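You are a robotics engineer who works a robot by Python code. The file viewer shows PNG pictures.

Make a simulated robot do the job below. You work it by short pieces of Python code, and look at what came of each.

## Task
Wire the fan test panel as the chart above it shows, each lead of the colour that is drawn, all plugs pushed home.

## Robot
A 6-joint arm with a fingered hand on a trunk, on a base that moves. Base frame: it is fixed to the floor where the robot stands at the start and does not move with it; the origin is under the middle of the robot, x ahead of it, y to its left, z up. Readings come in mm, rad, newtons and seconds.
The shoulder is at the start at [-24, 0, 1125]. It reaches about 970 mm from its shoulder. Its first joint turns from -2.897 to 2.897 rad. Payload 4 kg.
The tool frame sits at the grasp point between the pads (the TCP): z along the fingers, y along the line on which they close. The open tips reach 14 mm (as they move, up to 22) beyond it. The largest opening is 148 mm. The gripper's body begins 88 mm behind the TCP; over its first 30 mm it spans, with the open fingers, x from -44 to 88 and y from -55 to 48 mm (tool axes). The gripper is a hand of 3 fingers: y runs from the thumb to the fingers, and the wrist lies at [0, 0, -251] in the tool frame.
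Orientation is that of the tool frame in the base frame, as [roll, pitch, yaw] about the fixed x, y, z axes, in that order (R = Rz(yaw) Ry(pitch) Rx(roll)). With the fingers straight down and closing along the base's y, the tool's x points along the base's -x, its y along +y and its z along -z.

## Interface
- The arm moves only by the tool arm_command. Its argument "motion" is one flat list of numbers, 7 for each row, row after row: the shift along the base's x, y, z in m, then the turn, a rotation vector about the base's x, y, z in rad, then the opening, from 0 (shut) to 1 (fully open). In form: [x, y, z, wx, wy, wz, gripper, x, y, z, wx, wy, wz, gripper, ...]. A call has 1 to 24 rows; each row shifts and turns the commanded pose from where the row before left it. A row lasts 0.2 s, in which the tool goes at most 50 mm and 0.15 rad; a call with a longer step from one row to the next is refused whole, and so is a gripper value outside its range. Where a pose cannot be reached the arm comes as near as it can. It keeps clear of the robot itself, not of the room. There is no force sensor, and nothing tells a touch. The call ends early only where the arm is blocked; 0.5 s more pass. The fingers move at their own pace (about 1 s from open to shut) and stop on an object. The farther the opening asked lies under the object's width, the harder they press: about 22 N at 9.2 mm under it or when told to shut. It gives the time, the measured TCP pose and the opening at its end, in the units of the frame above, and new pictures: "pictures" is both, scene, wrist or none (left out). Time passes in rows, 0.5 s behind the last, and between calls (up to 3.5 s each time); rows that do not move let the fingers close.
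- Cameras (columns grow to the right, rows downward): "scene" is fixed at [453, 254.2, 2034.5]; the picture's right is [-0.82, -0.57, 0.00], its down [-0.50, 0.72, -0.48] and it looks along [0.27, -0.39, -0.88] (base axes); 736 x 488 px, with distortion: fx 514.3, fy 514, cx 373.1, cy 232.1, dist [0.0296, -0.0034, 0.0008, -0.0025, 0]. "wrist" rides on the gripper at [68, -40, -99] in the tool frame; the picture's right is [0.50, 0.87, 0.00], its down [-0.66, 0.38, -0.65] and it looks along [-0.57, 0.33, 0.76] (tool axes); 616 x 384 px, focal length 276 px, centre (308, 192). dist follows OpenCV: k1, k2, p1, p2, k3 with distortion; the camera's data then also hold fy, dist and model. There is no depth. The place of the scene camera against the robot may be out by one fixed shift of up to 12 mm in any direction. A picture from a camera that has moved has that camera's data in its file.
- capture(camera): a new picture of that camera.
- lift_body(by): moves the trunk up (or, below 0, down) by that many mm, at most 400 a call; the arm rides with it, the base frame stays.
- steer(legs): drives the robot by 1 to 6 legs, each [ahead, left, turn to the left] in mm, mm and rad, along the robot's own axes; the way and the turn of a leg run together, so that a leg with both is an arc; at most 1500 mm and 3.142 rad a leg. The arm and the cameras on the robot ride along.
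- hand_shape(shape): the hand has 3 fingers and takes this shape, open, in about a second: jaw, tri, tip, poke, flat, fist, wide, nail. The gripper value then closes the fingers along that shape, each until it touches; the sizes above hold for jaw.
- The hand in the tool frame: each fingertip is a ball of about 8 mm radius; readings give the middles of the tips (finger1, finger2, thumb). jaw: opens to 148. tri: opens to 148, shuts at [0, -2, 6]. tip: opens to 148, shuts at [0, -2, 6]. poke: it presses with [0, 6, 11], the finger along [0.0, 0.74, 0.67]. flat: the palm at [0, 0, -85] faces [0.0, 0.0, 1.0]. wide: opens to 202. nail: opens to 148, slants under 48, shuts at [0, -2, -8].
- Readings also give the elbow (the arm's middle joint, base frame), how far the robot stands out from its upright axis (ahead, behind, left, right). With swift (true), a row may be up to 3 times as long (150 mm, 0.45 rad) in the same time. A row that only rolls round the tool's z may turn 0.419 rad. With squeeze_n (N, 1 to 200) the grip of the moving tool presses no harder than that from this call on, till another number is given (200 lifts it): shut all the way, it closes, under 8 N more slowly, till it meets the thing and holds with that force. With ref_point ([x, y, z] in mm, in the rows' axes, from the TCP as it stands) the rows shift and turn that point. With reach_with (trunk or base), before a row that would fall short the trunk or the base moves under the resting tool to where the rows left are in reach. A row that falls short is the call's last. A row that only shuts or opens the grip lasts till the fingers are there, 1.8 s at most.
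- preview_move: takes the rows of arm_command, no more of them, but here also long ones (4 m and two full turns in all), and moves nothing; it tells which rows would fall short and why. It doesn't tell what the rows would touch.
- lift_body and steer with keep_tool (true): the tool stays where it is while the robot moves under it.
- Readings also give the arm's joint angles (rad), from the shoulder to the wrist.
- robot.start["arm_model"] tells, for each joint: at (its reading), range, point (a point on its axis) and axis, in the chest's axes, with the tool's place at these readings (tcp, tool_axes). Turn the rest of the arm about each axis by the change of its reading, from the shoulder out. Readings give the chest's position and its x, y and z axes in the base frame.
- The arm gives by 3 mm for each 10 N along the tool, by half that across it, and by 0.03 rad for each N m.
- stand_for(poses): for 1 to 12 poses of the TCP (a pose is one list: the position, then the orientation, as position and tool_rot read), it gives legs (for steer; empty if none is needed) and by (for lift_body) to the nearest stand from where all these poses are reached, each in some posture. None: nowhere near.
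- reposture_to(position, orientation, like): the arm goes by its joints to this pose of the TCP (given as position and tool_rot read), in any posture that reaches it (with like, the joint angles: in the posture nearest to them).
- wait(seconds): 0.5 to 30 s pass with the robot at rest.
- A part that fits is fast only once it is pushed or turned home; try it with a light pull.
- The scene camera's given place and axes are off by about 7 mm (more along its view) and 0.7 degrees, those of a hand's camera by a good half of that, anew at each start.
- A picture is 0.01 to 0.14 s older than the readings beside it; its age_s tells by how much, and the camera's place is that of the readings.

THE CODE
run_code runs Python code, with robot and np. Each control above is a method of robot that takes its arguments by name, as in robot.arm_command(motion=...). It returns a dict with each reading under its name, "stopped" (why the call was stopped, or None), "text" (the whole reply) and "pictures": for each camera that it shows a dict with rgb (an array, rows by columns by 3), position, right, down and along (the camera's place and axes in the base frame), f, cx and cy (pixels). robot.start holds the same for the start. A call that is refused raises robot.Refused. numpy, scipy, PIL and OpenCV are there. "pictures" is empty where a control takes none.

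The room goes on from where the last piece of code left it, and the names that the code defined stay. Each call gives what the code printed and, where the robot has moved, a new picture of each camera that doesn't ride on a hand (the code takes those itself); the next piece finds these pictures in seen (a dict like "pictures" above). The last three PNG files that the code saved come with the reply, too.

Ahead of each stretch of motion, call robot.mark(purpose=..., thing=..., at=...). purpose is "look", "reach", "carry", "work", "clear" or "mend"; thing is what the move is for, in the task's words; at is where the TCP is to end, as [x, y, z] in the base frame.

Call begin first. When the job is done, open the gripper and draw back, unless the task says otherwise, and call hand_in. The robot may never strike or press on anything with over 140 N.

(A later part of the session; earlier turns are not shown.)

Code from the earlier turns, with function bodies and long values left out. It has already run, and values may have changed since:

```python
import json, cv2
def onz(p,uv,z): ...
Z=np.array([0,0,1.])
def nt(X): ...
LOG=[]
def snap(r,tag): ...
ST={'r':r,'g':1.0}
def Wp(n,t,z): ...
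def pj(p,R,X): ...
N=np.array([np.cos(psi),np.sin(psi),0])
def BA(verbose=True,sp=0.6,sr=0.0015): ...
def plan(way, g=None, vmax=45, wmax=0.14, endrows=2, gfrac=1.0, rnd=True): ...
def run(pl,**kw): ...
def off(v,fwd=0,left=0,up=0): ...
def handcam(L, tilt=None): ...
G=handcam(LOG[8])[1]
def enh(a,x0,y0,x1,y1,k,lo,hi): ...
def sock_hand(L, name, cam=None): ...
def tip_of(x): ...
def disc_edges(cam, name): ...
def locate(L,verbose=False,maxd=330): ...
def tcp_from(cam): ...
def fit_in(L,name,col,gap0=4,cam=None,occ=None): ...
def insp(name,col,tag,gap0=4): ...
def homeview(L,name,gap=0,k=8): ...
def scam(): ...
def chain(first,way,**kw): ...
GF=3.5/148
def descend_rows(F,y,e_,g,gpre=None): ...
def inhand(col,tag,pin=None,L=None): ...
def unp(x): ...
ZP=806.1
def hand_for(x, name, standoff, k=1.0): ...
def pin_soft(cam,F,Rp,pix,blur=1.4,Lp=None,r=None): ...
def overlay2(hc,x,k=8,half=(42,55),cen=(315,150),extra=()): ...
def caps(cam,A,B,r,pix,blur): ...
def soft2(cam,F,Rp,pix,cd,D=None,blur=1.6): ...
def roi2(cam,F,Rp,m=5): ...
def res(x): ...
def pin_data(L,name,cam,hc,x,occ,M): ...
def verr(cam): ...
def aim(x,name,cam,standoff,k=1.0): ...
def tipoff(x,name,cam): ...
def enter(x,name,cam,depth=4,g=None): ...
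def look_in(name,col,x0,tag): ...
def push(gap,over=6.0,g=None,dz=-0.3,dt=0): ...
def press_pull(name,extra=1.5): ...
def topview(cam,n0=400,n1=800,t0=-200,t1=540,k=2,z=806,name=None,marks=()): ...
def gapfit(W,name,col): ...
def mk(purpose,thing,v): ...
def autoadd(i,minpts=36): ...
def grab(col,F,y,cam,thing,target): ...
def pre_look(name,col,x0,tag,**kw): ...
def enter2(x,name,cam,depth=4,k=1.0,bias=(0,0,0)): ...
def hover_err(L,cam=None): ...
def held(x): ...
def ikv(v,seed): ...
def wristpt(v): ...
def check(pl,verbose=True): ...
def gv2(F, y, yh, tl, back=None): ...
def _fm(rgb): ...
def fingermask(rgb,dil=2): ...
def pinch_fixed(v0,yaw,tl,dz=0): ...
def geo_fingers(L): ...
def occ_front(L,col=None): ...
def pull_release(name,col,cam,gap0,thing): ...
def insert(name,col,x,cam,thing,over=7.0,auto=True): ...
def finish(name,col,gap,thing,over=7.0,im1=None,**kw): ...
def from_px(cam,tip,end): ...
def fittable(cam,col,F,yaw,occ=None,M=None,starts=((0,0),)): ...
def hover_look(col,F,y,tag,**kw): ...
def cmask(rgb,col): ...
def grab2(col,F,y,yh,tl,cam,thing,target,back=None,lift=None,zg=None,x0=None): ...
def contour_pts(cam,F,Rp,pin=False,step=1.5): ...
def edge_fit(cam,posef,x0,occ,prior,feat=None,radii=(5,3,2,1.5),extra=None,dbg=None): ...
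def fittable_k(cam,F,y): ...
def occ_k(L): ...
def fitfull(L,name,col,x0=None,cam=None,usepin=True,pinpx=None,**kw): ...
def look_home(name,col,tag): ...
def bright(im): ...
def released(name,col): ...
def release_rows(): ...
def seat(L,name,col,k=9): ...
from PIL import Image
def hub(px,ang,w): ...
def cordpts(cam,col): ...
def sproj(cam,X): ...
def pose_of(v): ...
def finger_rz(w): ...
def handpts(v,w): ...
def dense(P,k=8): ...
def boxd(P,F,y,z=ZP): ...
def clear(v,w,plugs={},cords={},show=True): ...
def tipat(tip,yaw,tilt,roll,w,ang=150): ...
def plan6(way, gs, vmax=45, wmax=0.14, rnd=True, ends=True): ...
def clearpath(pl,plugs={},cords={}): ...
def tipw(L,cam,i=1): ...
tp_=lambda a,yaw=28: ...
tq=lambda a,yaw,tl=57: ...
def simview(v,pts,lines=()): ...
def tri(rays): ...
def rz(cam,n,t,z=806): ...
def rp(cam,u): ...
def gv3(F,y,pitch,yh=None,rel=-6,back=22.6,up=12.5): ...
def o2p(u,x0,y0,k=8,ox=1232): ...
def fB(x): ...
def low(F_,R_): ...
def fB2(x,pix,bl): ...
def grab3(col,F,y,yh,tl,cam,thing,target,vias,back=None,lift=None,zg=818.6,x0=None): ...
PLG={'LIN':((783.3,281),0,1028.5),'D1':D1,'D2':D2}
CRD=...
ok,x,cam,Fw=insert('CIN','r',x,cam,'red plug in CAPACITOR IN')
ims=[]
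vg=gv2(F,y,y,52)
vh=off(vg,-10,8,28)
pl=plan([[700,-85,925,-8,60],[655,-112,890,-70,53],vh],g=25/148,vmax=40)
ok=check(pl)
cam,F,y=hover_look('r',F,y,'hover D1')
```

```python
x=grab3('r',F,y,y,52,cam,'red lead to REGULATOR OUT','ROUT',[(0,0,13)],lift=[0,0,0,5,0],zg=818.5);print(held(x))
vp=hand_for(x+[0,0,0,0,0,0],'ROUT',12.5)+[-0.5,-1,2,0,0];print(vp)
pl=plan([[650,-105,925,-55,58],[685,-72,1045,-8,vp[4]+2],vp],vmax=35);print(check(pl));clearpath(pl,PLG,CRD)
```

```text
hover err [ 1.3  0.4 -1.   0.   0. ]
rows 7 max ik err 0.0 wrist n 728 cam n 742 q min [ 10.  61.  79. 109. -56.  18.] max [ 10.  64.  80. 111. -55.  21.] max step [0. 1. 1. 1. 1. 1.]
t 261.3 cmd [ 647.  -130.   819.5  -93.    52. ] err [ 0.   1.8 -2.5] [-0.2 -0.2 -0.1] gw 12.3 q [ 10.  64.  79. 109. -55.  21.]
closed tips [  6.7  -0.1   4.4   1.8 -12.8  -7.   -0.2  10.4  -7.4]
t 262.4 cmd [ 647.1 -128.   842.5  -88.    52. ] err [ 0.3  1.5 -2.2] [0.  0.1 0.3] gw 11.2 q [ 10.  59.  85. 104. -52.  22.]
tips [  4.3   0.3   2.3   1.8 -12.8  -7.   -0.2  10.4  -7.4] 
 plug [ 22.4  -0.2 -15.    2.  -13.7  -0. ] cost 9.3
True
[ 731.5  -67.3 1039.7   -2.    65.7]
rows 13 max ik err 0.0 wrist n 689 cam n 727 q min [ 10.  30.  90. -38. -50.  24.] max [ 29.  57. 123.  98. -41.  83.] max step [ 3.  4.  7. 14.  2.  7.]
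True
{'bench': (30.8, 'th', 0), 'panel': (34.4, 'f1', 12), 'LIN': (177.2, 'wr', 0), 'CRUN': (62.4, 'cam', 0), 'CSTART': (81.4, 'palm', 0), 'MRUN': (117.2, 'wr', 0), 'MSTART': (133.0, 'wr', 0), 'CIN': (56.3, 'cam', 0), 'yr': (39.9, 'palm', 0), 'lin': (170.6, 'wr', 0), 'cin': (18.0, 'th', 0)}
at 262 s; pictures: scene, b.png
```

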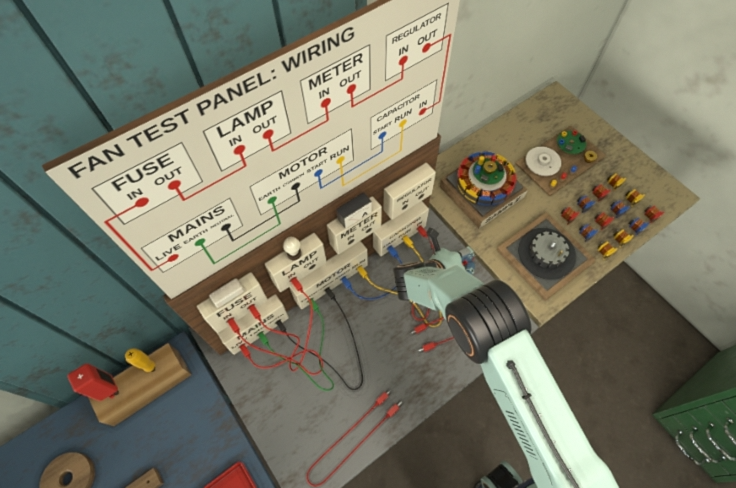

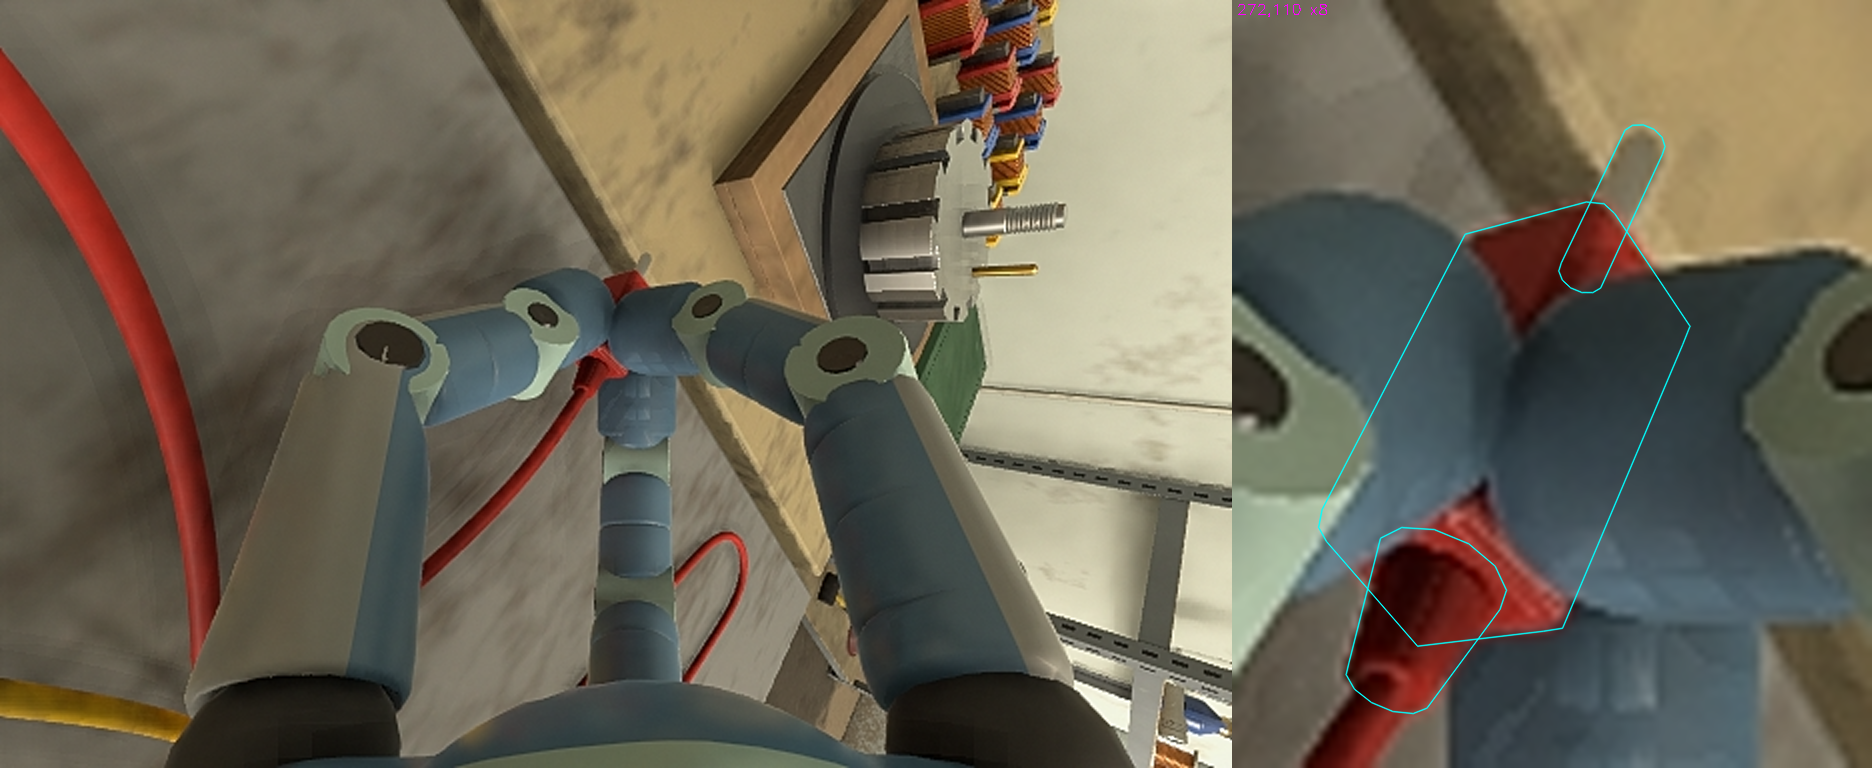

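```python
run(pl);W,x,cam,to,an=pre_look('ROUT','r',x,'pre ROUT');topview(scam(),name='b.png')
```

```text
t 265.5 cmd [ 731.5  -67.3 1039.7   -2.    65.7] err [-0.3  0.9 -1.4] [ 0.1 -0.1  0.1] gw 10.7 q [ 29.  33. 112. -38. -41.  82.]
tips [  2.2   1.1   1.2   2.  -12.4  -5.8  -0.2  10.4  -7.4] 
 plug [ 22.1  -0.2 -16.1   1.8 -15.4  -0.5] cost 11.1 pin used True {'RIN': 48, 'ROUT': 48} 
 tip rel socket [-12.   -0.5  -1. ] angles [-0.2 -1.8]
at 266 s; pictures: scene, a.png, b.png
```

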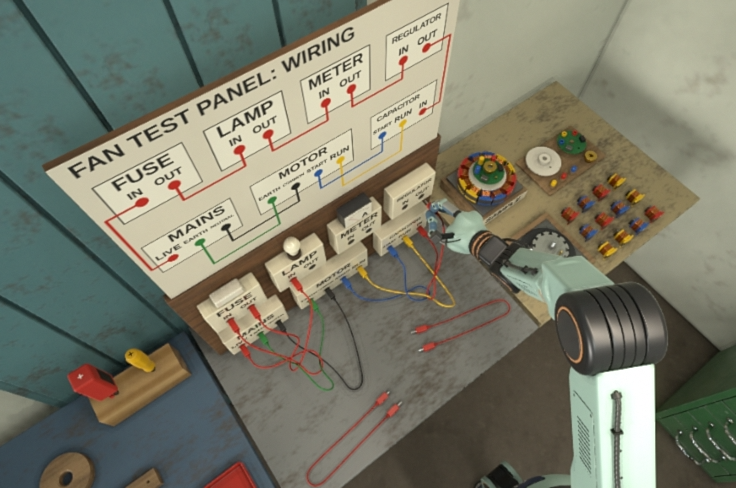

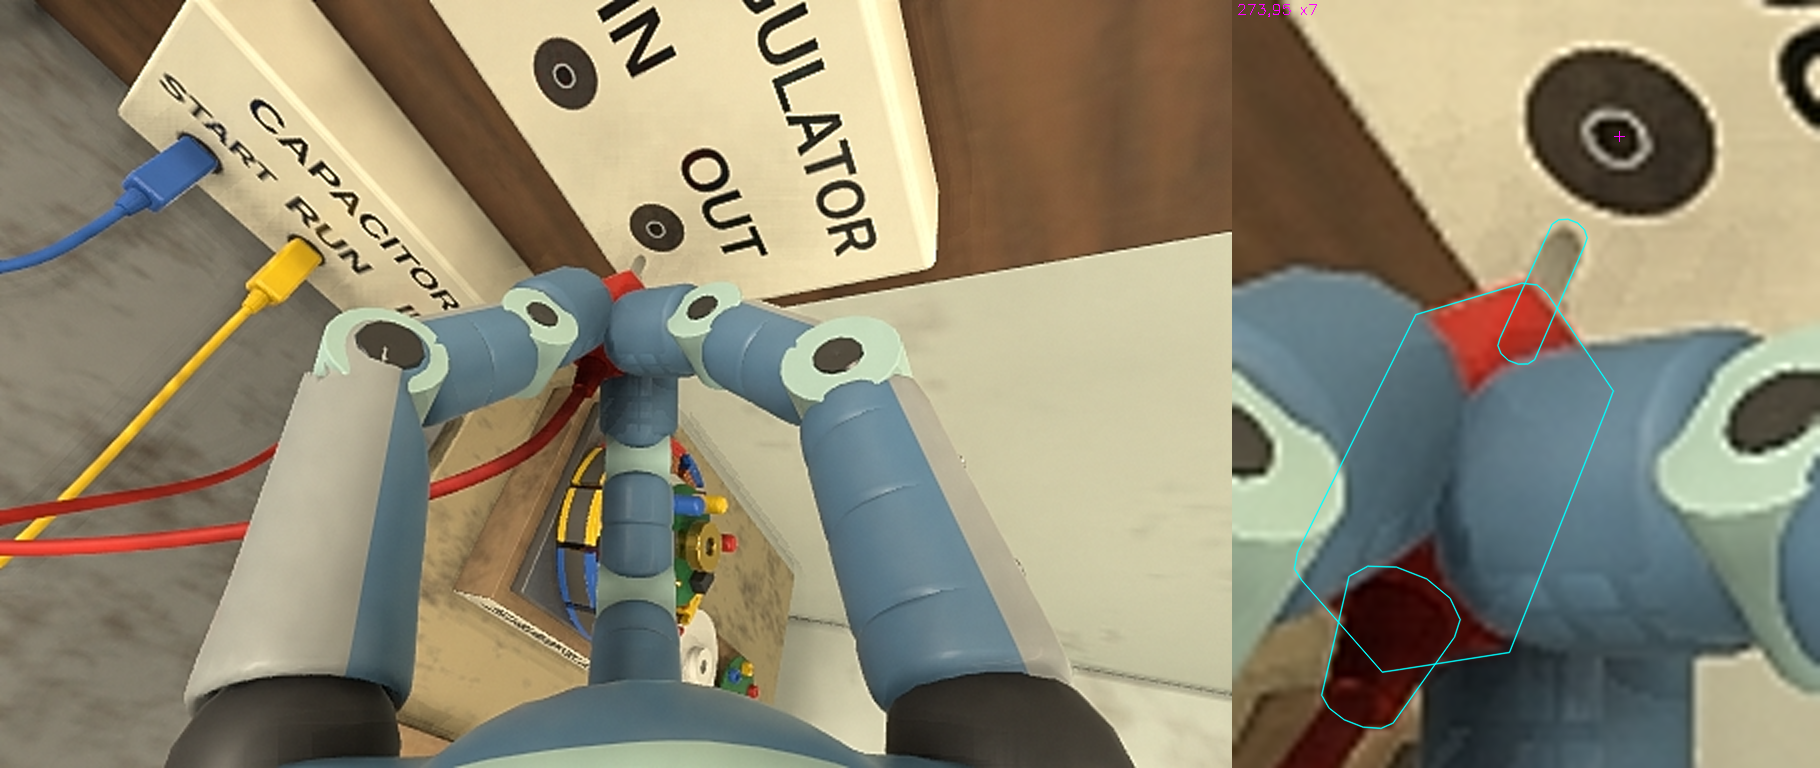

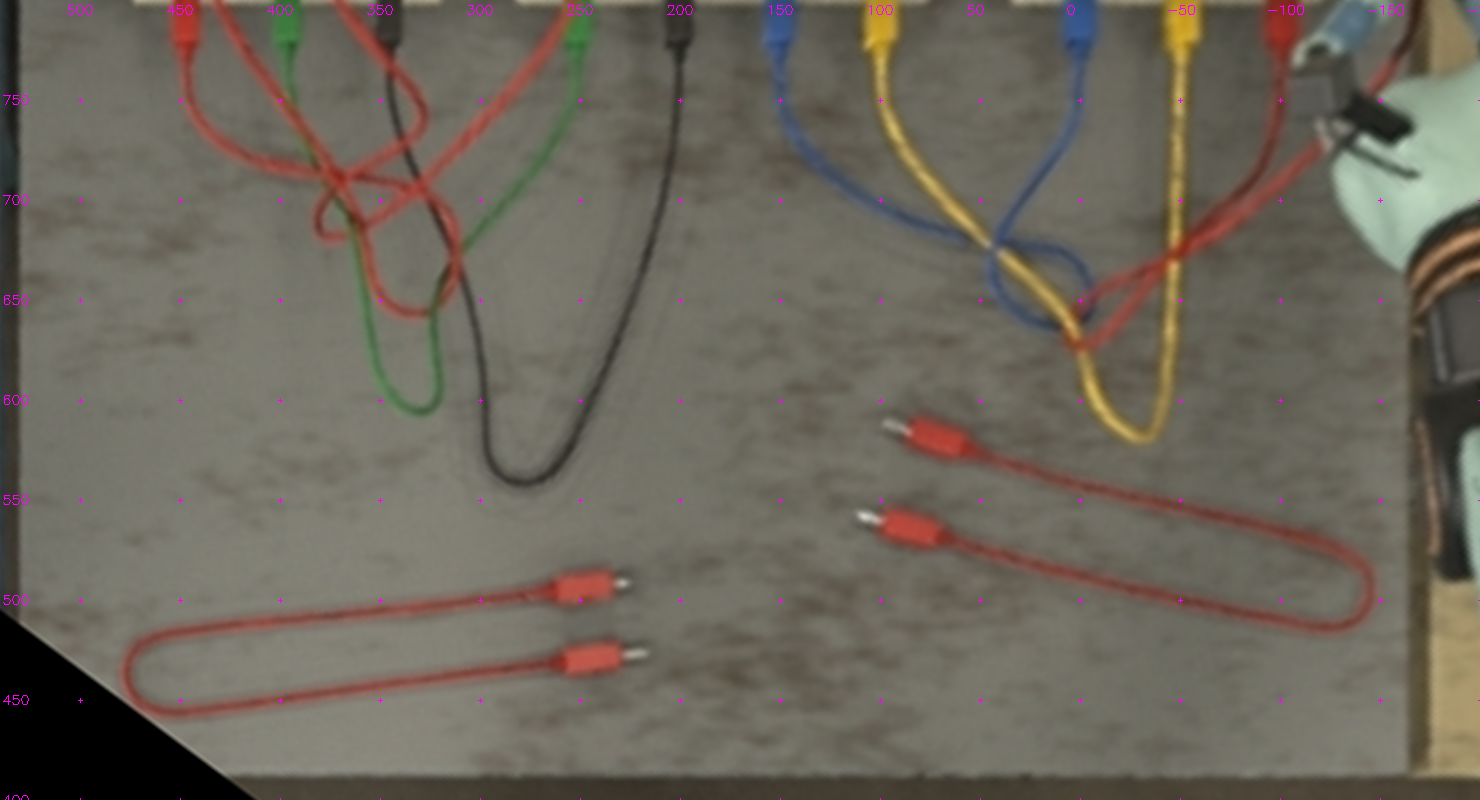

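```python
ok,x,cam,Fw=insert('ROUT','r',x,cam,'red plug in REGULATOR OUT');print(ok)
```

```text
t 267.0 cmd [ 747.4  -67.  1039.6   -1.8   67.4] err [-0.7  1.6 -2.1] [ 0.   0.  -0.2] gw 10.2 q [ 28.  35. 109. -36. -42.  81.]
tips [  2.2   1.1   1.2   2.6 -11.8  -6.4  -0.2  10.4  -7.4] 
 plug [ 22.2  -0.1 -16.4   1.4 -15.3  -0.3] front rel socket [-10.3   0.2  -0.5] angles [-0.6  0.2] defl [ 0.3  0.7 -1.7] cost 7.1
t 268.7 cmd [ 764.7  -67.  1037.9   -1.8   67.4] err [-5.7  1.   0.6] [ 0.  -0.1 -0.2] gw 11.8 q [ 28.  36. 107. -36. -41.  82.]
push ROUT tips [  1.3   0.4   1.8   1.6 -11.1  -5.9  -0.2  10.4  -7.4] gap -1.2 angles [ 1.9  3.5 -0.8] defl [-5.2  0.1  0.3] tcp-socket [-24.3   0.5   9.7]
t 269.6 cmd [ 757.   -67.  1040.1   -1.8   67.4] err [ 0.8  2.  -2.3] [ 0.  -0.1 -0.2] gw 11.4 q [ 28.  36. 107. -36. -41.  82.]
pull ROUT tips [  2.9   0.7   1.1   1.6 -11.1  -5.9  -0.2  10.4  -7.4] gap -1.6 angles [ 1.   3.2 -2.2] defl [ 2.1  0.5 -1.9] tcp-socket [-24.6   0.9   9.7]
t 271.1 cmd [ 741.   -65.  1056.1   -1.8   67.4] err [ 0.3  1.6 -3.3] [ 0.  -0.  -0.1] gw 25.2 q [ 28.  33. 111. -37. -41.  83.]
True
at 271 s; pictures: scene, c.png, a.png, b.png
```

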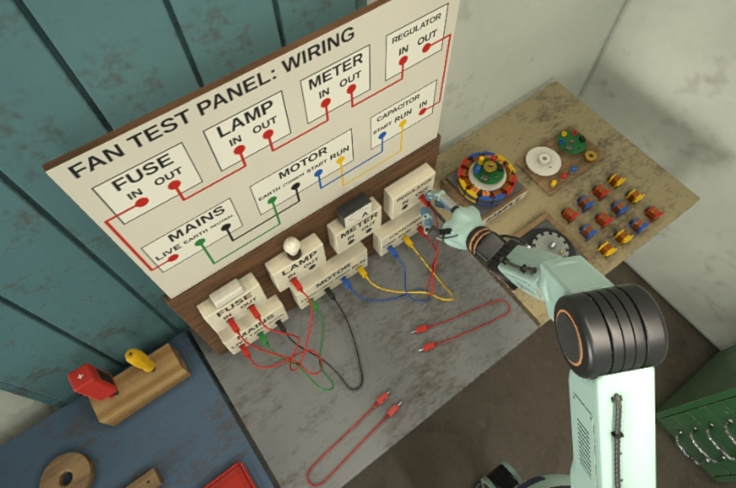

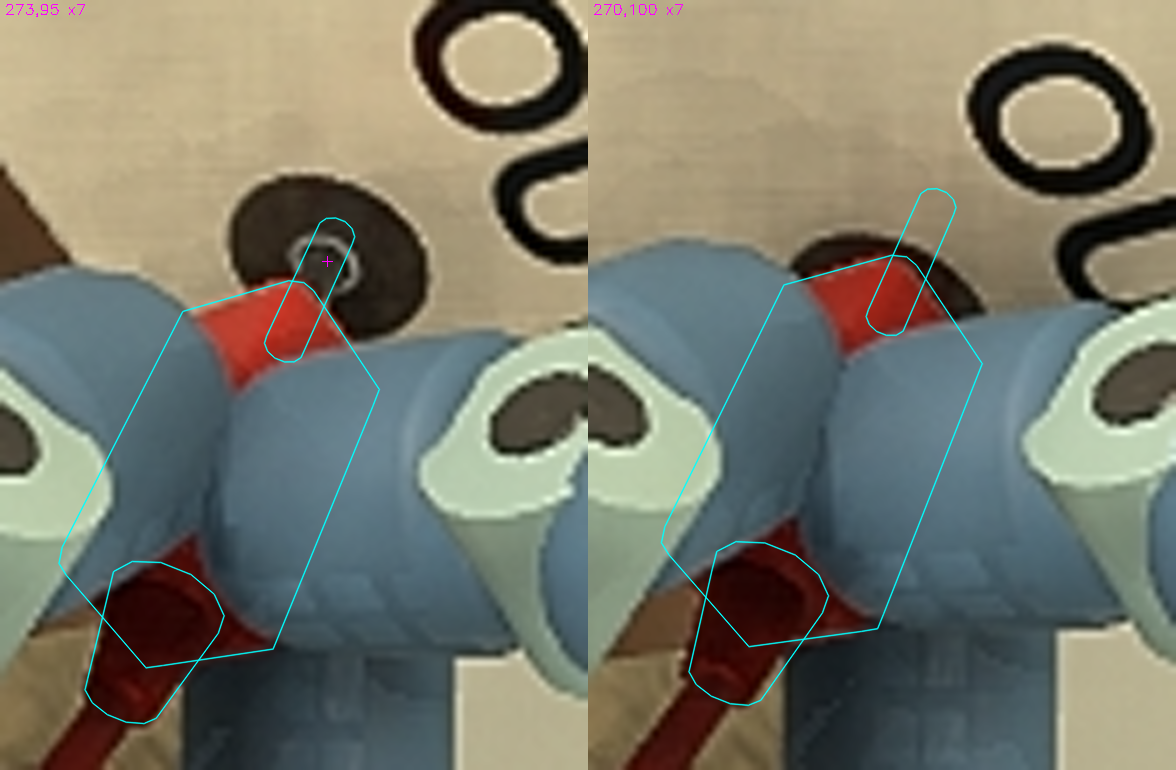

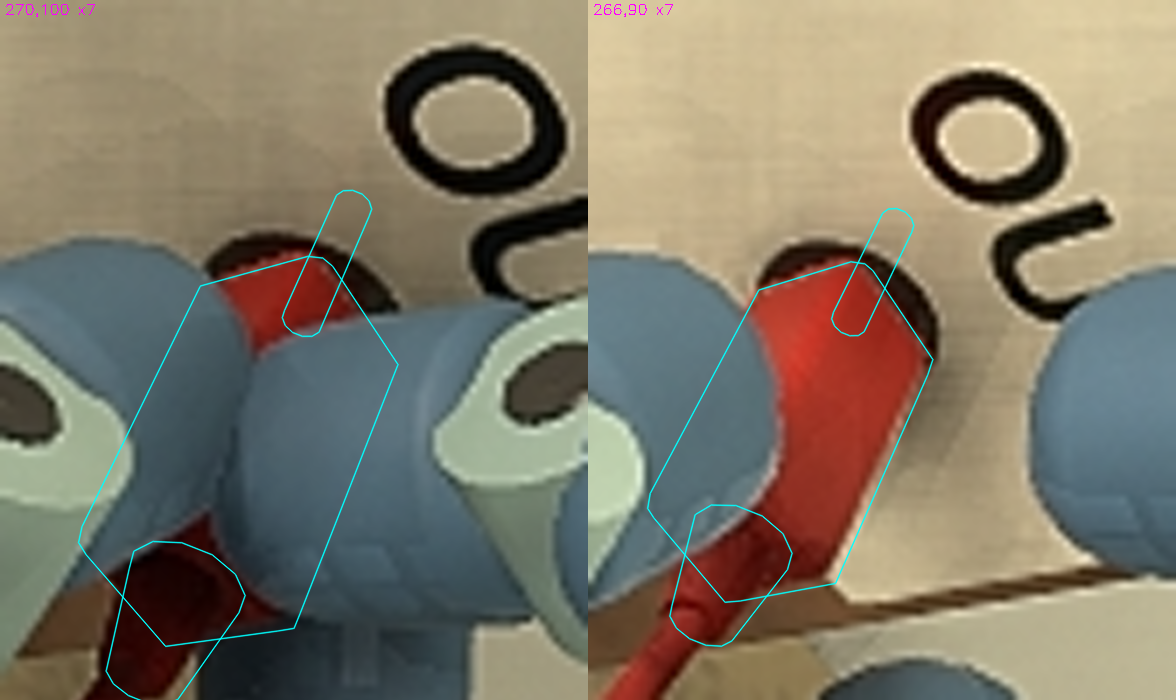

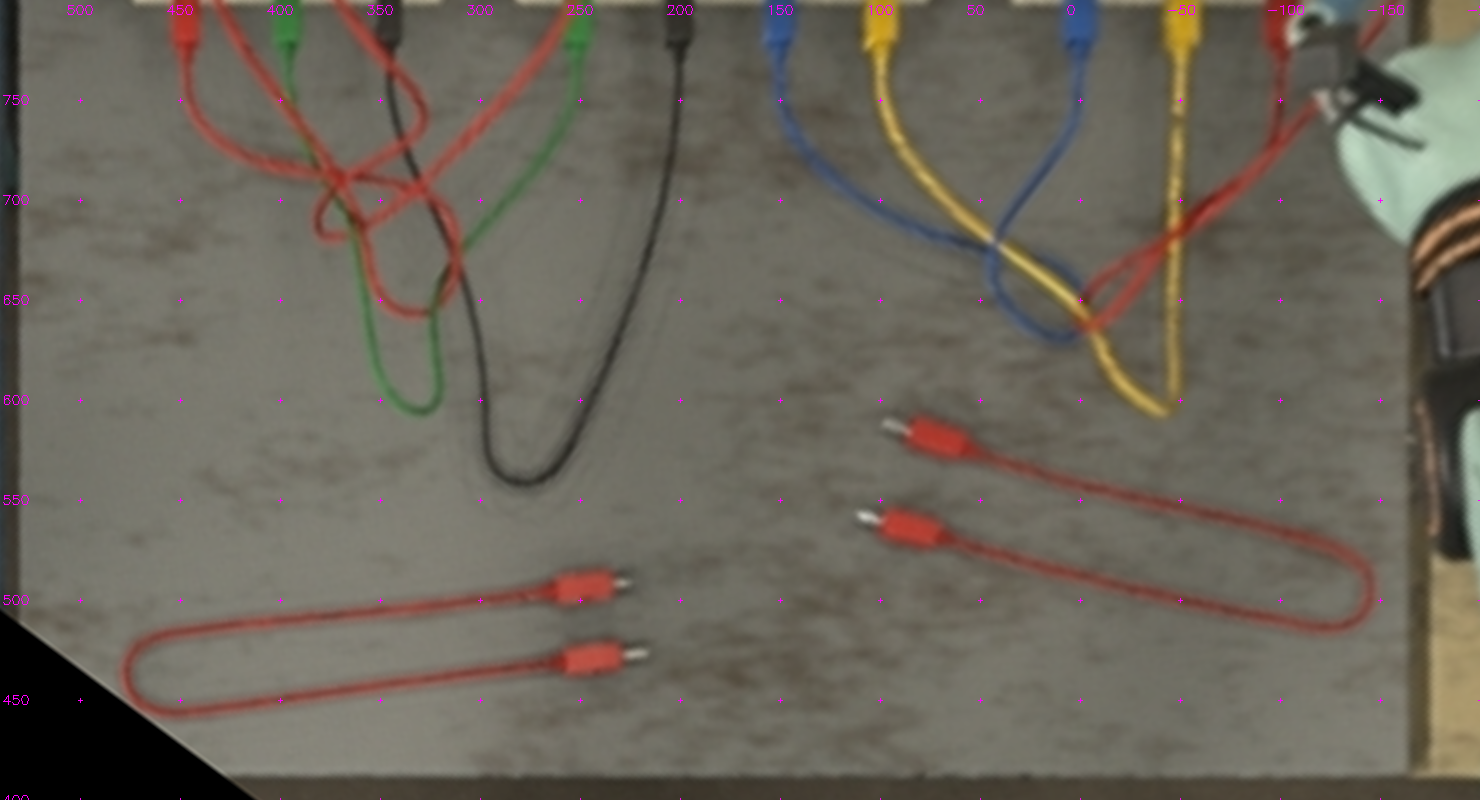

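```python
for i,L in enumerate(LOG):
    if L['tag'] in('pre ROUT','in ROUT','released ROUT','pre CIN'): autoadd(i)
CAL,SK,CV,SC,TC=BA(1)
PLG['ROUT']=((783.7,-67.4),0,1028.5);PLG['E2']=((539,100),73)
CRD={'lin':CRD['lin'],'rout':dense([[745,-67,1028],[728,-65,1018],[710,-57,985],[688,-40,920],[662,-20,865],[635,-3,828]]),'yl':dense([[745,115,868],[715,95,850],[675,45,830],[640,2,822],[610,-20,812],[594,-42,806]])}
F=Wp(585,86,ZP);y=72
vg=gv2(F,y,y,52);vh=off(vg,-10,8,28)
pl=plan([[688,-60,1078,2,63],[600,0,990,35,56],[570,45,890,68,52],vh],g=25/148,vmax=46);ok=check(pl);clearpath(pl,PLG,CRD);clear(vg,25,PLG,CRD)
assert ok
mk('reach','fourth red lead, first plug',vg);run(pl)
cam,F,y=hover_look('r',F,y,'hover E1')
```

```text
he [-2.4  3.2 -3.9  2.   2.8  5.2] +- [0.3 0.5 0.5 1.  0.7 0.9]
sc [-1.8  5.1  3.5 -7.6  3.5  8.9] +- [2.6 2.6 1.7 2.1 2.2 1.5]
n 783.67 +- 0.46
yaw 1.43 +- 1.08
zl 868.72 +- 0.5
zu 1028.67 +- 0.46
zp 806.46 +- 0.72
t [445.1 396.7 348.8 259.  210.9 163.  115.   20.4 -27.6 -76.7 431.  383.2 281.1 233.  131.2  83.1 -19.3 -67.2] +- 
cost 45.18300131194056 404 []
rows 12 max ik err 0.0 wrist n 565 cam n 648 q min [  31.   26.   98. -117.  -63.   83.] max [ 40.  55. 119. -44. -41.  94.] max step [ 3.  5.  4. 13.  4.  5.]
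{'bench': (27.2, 'f2', 11), 'panel': (28.5, 'f1', 0), 'LIN': (277.0, 'cam', 0), 'CRUN': (152.7, 'f2', 10), 'CSTART': (152.5, 'f2', 11), 'MRUN': (174.4, 'f2', 10), 'MSTART': (192.4, 'f1', 11), 'CIN': (162.2, 'f2', 10), 'ROUT': (17.7, 'f2', 0), 'E2': (19.5, 'th', 11), 'lin': (269.5, 'f1', 10), 'rout': (16.5, 'f2', 0), 'yl': (34.1, 'f2', 11)}
{'bench': (-0.8, 'f2'), 'panel': (168.6, 'f2'), 'LIN': (298.5, 'f1'), 'CRUN': (147.7, 'f2'), 'CSTART': (145.6, 'f2'), 'MRUN': (168.4, 'f1'), 'MSTART': (182.3, 'f1'), 'CIN': (161.5, 'palm'), 'ROUT': (188.7, 'wr'), 'E2': (8.6, 'th'), 'lin': (267.7, 'f1'), 'rout': (19.5, 'f2'), 'yl': (13.4, 'f2')}
t 273.9 cmd [567.3  57.5 846.8  72.   52. ] err [ 1.6  2.  -3.4] [ 0.4 -0.1  0.1] gw 25.6 q [  35.   56.   98. -117.  -63.   82.]
plug [586.2  86.6 806.1] 71.8 rms 0.048
at 274 s; pictures: scene, a.png
```

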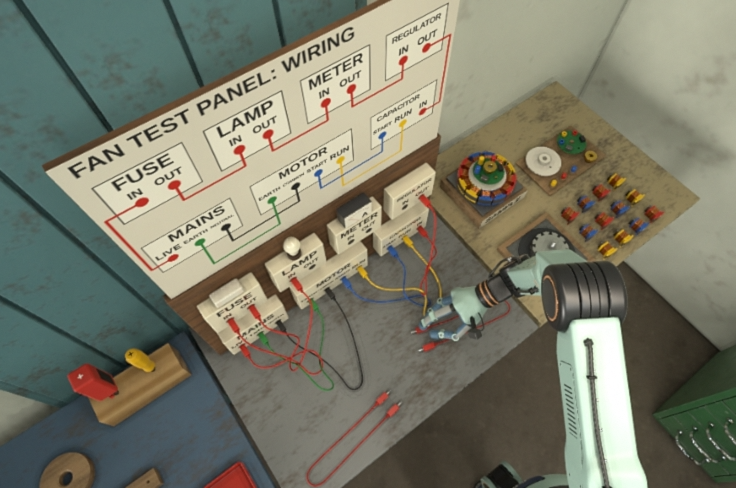

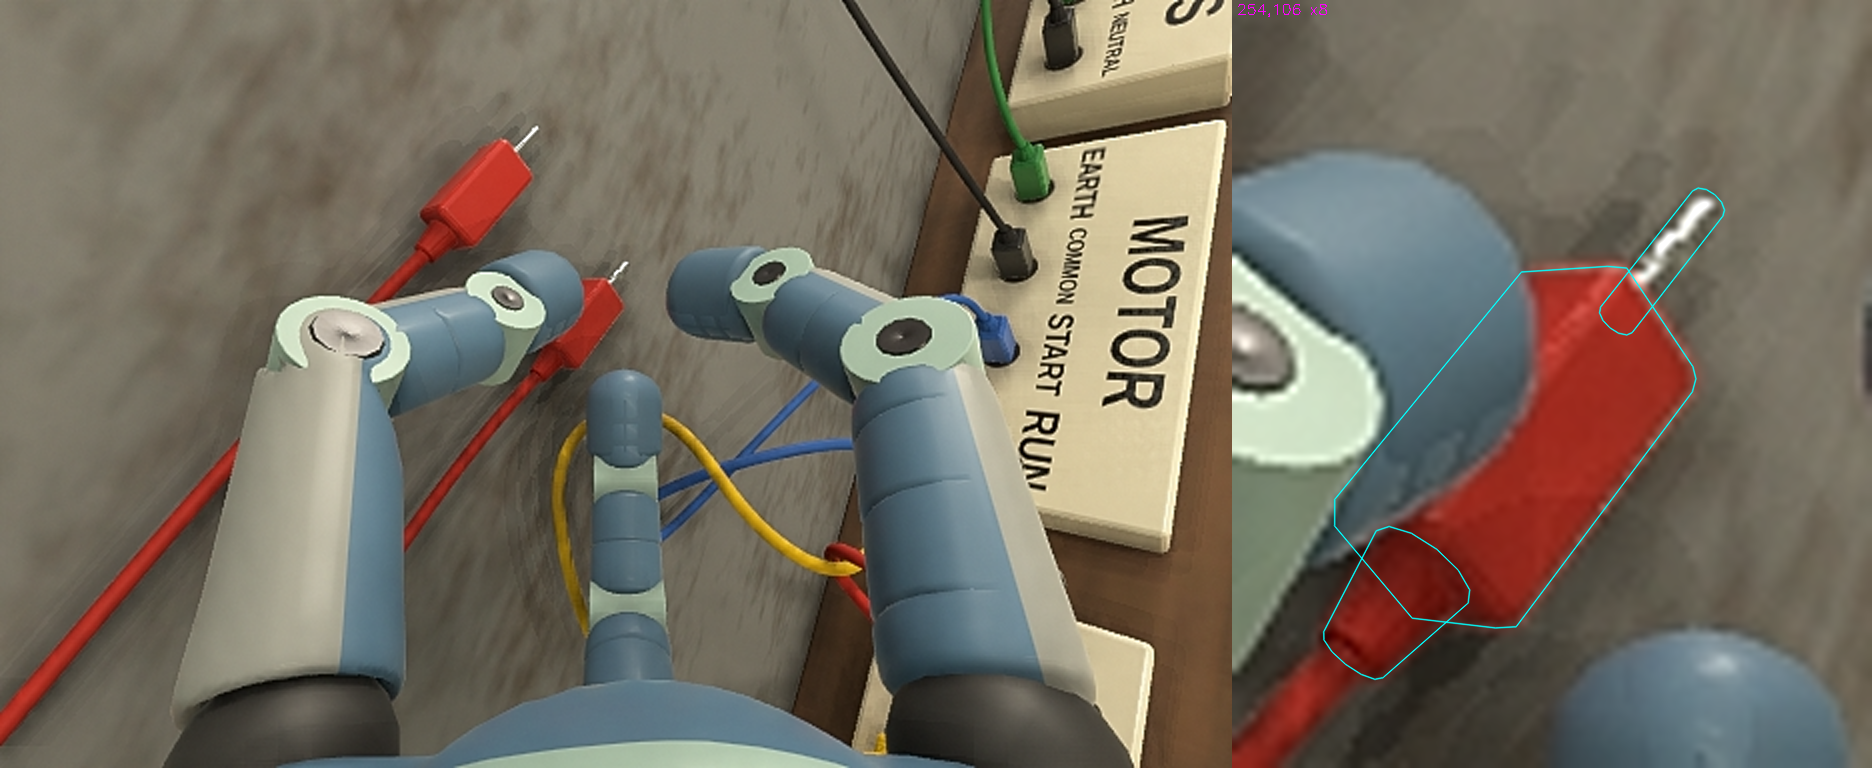

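```python
sc=scam()
app=np.array([[675,40],[660,15],[645,-3],[625,-13],[608,-24],[597,-36],[595,-44],[610,-47],[640,-46]],float);o=np.array(SC['position'])
im=cv2.resize(cam['rgb'],None,fx=2.5,fy=2.5,interpolation=cv2.INTER_CUBIC)
for j,a in enumerate(app):
    X0=Wp(a[0],a[1],806);zs=np.arange(800,921,10);Xs=np.array([o+(X0-o)*(z-o[2])/(806-o[2]) for z in zs]);u=(pj(cam['position'],cam['R'],Xs)+.5)*2.5
    for k,p in enumerate(u): cv2.circle(im,(int(p[0]),int(p[1])),2 if k%5 else 4,(0,255,255),-1)
    cv2.polylines(im,[u.astype(np.int32)],False,(0,255,255),1);cv2.putText(im,str(j),(int(u[0,0])-14,int(u[0,1])),0,0.5,(255,0,255),2)
Image.fromarray(im[380:,500:1400]).save('a.png');topview(sc,n0=500,n1=790,t0=-170,t1=180,k=3,name='b.png')
```

```text
at 274 s; pictures: a.png, b.png
```

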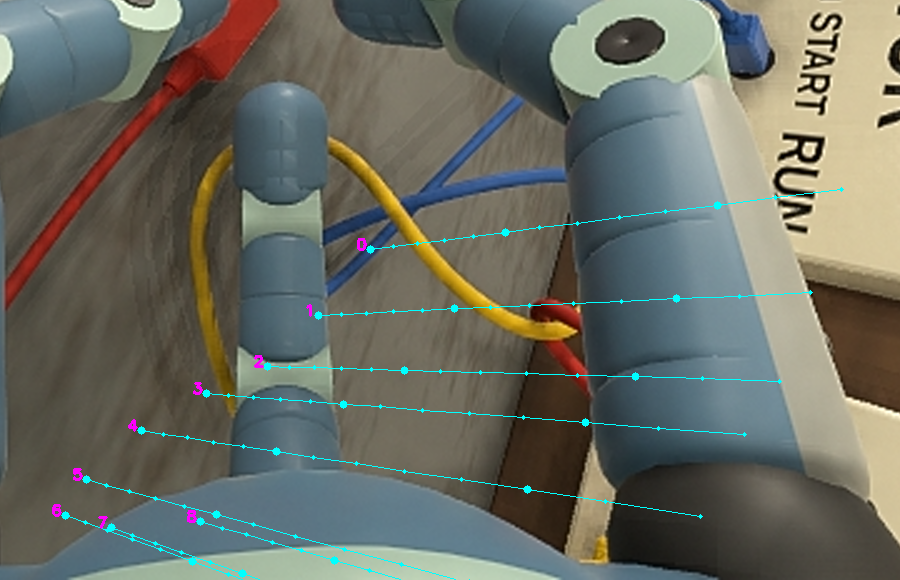

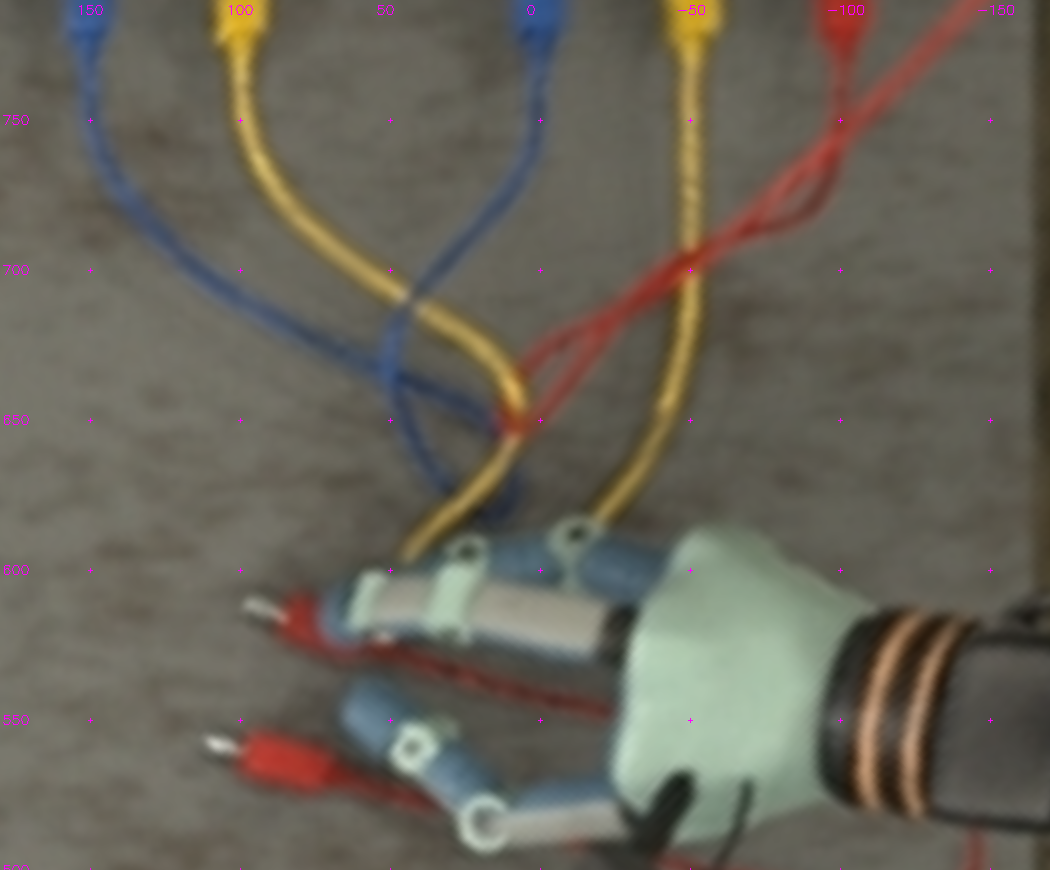

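```python
app=np.array([[645,8],[632,15],[620,30],[608,42],[618,-22],[632,-33],[655,-43]],float)
im=cv2.resize(cam['rgb'],None,fx=2.5,fy=2.5,interpolation=cv2.INTER_CUBIC)
for j,a in enumerate(app):
    X0=Wp(a[0],a[1],806);zs=np.arange(800,921,10);Xs=np.array([o+(X0-o)*(z-o[2])/(806-o[2]) for z in zs]);u=(pj(cam['position'],cam['R'],Xs)+.5)*2.5
    for k,p in enumerate(u): cv2.circle(im,(int(p[0]),int(p[1])),2 if k%5 else 4,(0,255,255),-1)
    cv2.polylines(im,[u.astype(np.int32)],False,(0,255,255),1);cv2.putText(im,str(j),(int(u[0,0])-14,int(u[0,1])),0,0.5,(255,0,255),2)
Image.fromarray(im[380:,500:1400]).save('a.png')
for px in((283,215),(279,240),(283,275),(291,310)):
    print(px,[nt(onz(cam,px,z)).round() for z in(803,810,820)])
```

```text
(283, 215) [array([595.,  42., 803.]), array([590.,  41., 810.]), array([581.,  40., 820.])]
(279, 240) [array([600.,  27., 803.]), array([594.,  27., 810.]), array([585.,  26., 820.])]
(283, 275) [array([613.,   7., 803.]), array([607.,   8., 810.]), array([597.,   9., 820.])]
(291, 310) [array([632., -14., 803.]), array([624., -12., 810.]), array([613.,  -9., 820.])]
at 274 s; pictures: a.png
```

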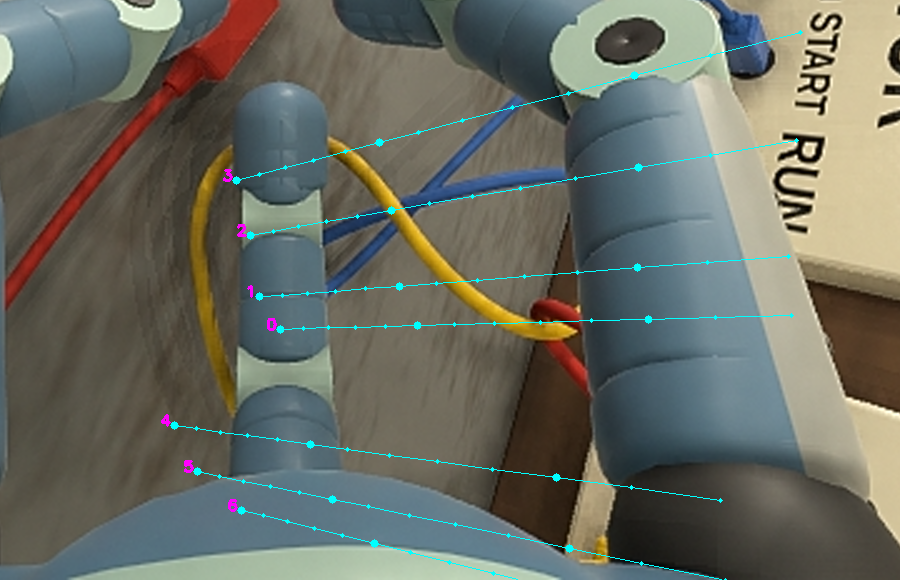

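```python
e_=hover_err(LOG[-1],cam);vg=gv2(F,y,y,52);vg[2]=818.7;vg=vg-e_;print(e_)
mk('reach','fourth red lead, first plug',vg)
pl=plan([off(vg,0,-6,23),off(vg,0,-2,11),vg],vmax=12);assert check(pl);run(pl)
W=snap(ST['r'],'at E1');hc,_=handcam(W);print((W['tips']@G.T).ravel())
Image.fromarray(np.hstack([cv2.resize(W['rgb'],None,fx=2,fy=2,interpolation=cv2.INTER_CUBIC),overlay2(hc,np.array([22.2,0,-12.4,0,0,0]),k=6,half=(52,64),cen=(312,170))])).save('a.png')
topview(scam(),n0=500,n1=790,t0=-170,t1=180,k=3,name='b.png')
```

```text
[ 1.   1.3 -1.4  0.   0. ]
rows 5 max ik err 0.0 wrist n 579 cam n 485 q min [  34.   55.   95. -117.  -63.   82.] max [  35.   59.   98. -115.  -62.   84.] max step [1. 1. 1. 0. 0. 1.]
t 275.3 cmd [578.2  63.9 820.1  71.8  52. ] err [1.5 1.7 0.1] [ 0.2 -0.2  0.2] gw 25.5 q [  34.   59.   95. -115.  -62.   82.]
[ 16.5   0.3  12.1  -1.2 -18.  -11.4  -1.8  16.  -11.1]
at 275 s; pictures: scene, a.png, b.png
```

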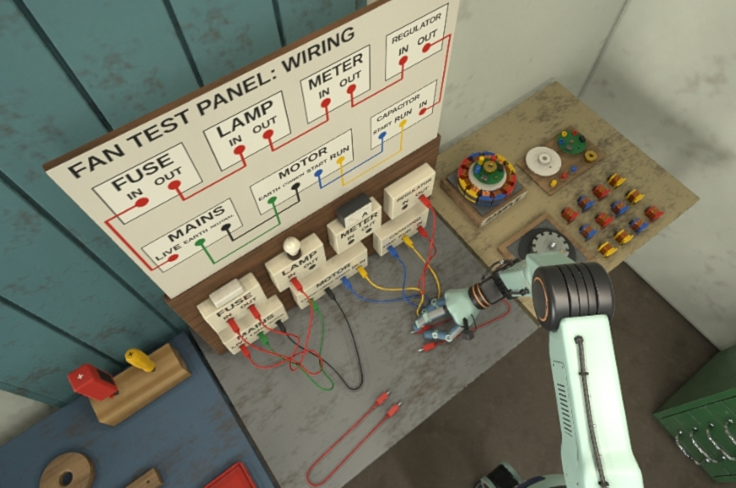

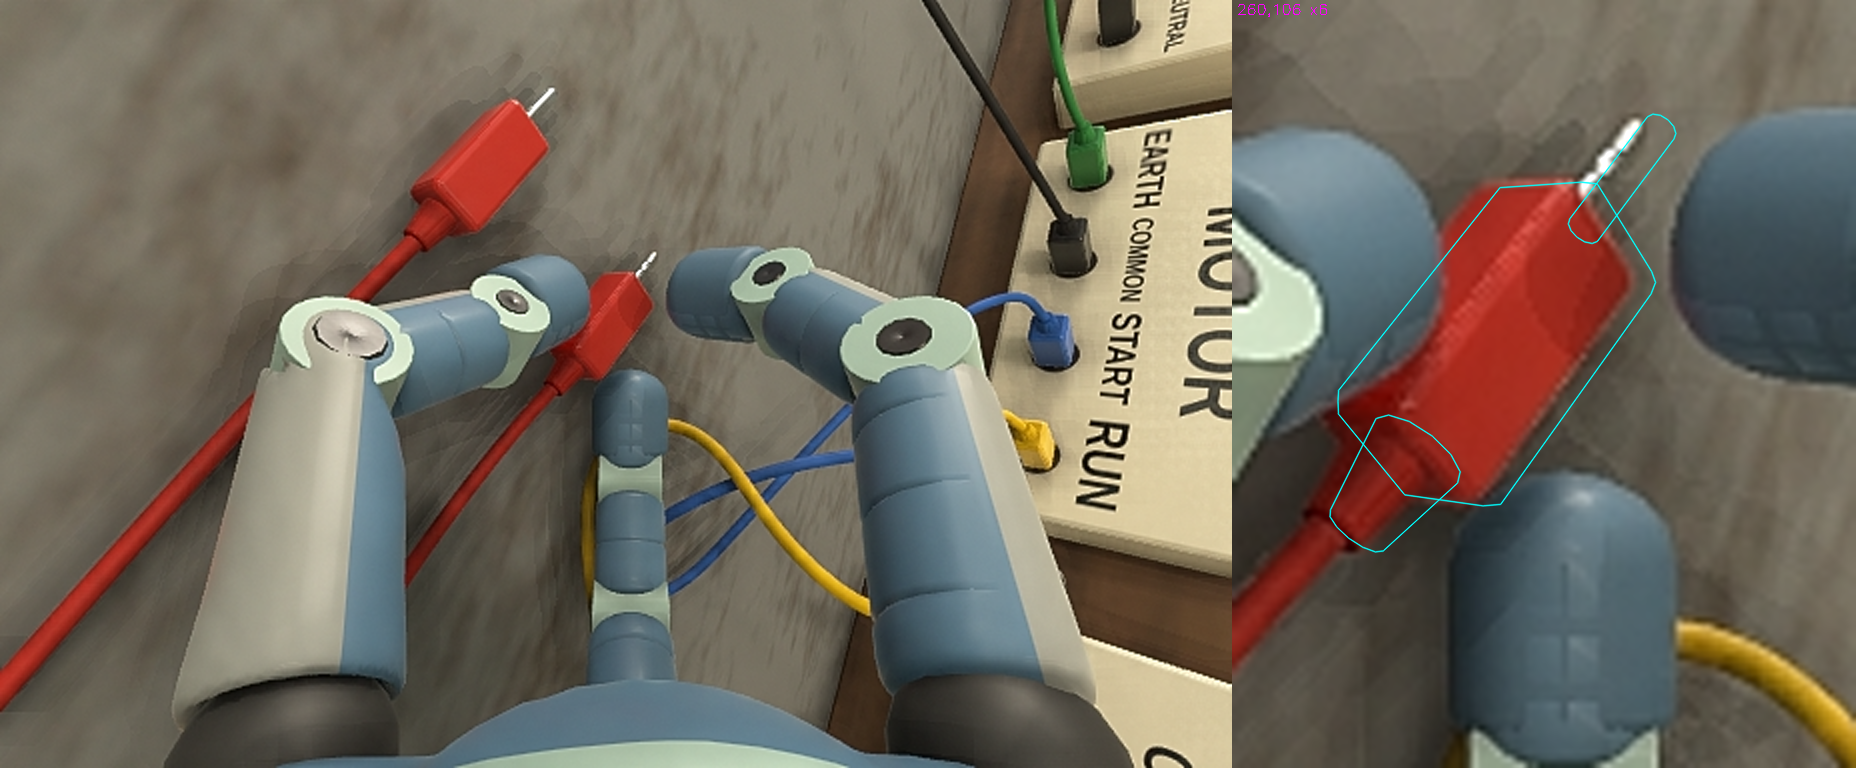

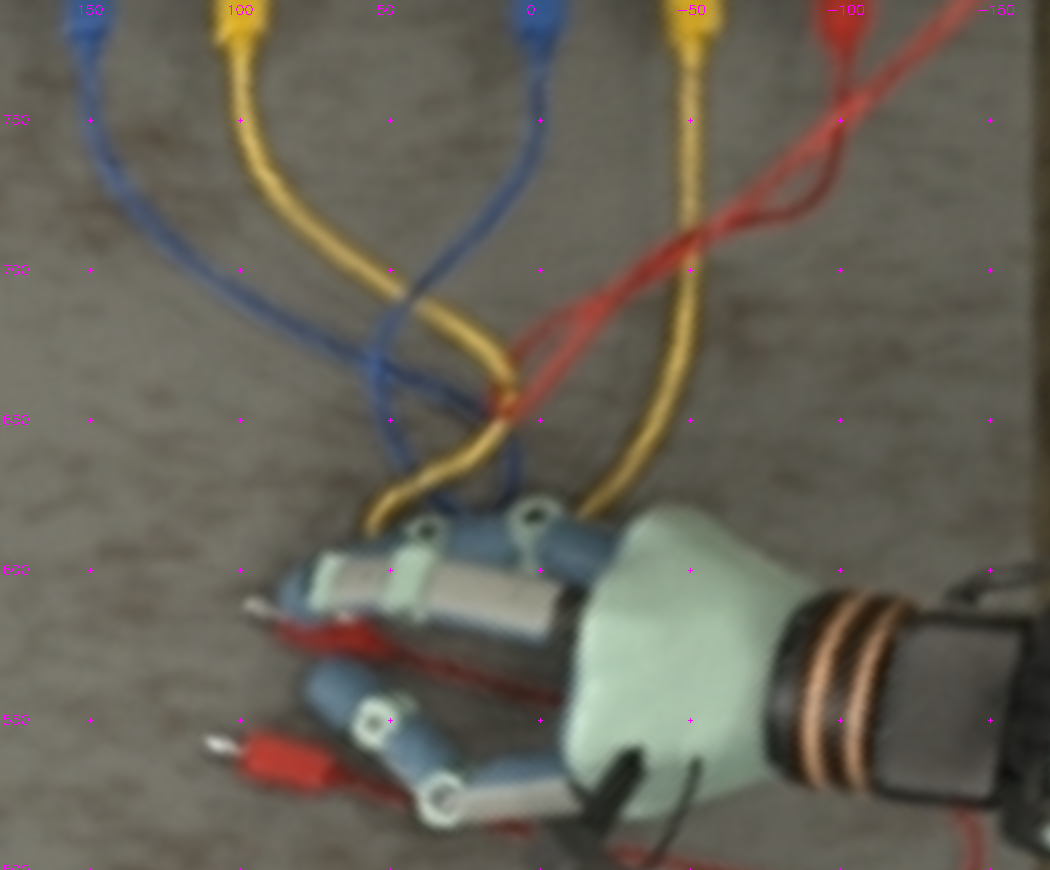

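```python
v0=ST['cmd']+[0,0,-1.5,0,0]
r=run([(v0,20/148)]+[(v0,GF)]*3);Wc=snap(r,'closed');print((Wc['tips']@G.T).ravel())
robot.mark(purpose='carry',thing='red lead to REGULATOR IN',at=[float(a) for a in SK['RIN']-N*24+Z*12])
r=run([(off(v0,0,0.5,4),GF),(off(v0,0,4,11),GF),(off(v0,0,12,23)+[0,0,0,-4,0],GF)]);W=snap(r,'lift')
x,hc,cam,cs,_=fitfull(W,None,'r',x0=[22.5,0,-14,1,-7,0]);print('tips',(W['tips']@G.T).ravel(),'\n plug',x,'cost %.1f'%cs,held(x))
Image.fromarray(np.hstack([cv2.resize(W['rgb'],None,fx=2,fy=2,interpolation=cv2.INTER_CUBIC),overlay2(hc,x,k=8,half=(40,48),cen=(312,158))])).save('b.png')
vp=hand_for(x+[0,0,-0.3,0,-0.7,0],'RIN',12.5)+[-0.3,-0.7,2,0,0];print(vp)
pl=plan([[565,55,935,40,57],[600,-5,1030,5,62],[690,-19,1052,0,vp[4]],vp],vmax=35);print(check(pl));clearpath(pl,PLG,CRD)
```

```text
t 276.4 cmd [578.2  63.9 818.6  71.8  52. ] err [ 1.3  1.4 -1.1] [ 0.4 -0.1  0.2] gw 18.2 q [  34.   59.   95. -115.  -62.   82.]
[  1.5  -0.5   3.    0.6 -11.4  -4.6  -1.2  10.5  -7.4]
t 277.5 cmd [566.8  67.6 841.6  67.8  52. ] err [-0.7  2.  -2.7] [-0.1  0.1 -0.2] gw 16.0 q [  34.   54.  102. -111.  -60.   80.]
tips [  1.9  -1.1   1.5   0.6 -11.4  -4.6  -0.7  11.8  -7.7] 
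 plug [ 20.5   0.7 -14.5   2.2 -11.2  -0. ] cost 6.6 True
[ 734.   -19.8 1040.9   -2.2   63.9]
rows 13 max ik err 0.0 wrist n 557 cam n 670 q min [  24.   23.  106. -107.  -60.   76.] max [ 38.  52. 134. -31. -38.  80.] max step [3. 4. 6. 9. 4. 1.]
True
{'bench': (31.3, 'th', 0), 'panel': (31.7, 'f1', 12), 'LIN': (230.2, 'cam', 12), 'CRUN': (151.7, 'f2', 12), 'CSTART': (153.7, 'th', 12), 'MRUN': (178.6, 'f2', 0), 'MSTART': (193.2, 'f1', 0), 'CIN': (157.0, 'f2', 12), 'ROUT': (29.3, 'f2', 12), 'E2': (23.4, 'th', 0), 'lin': (232.8, 'cam', 12), 'rout': (21.0, 'f2', 12), 'yl': (45.7, 'f2', 0)}
at 277 s; pictures: scene, b.png
```

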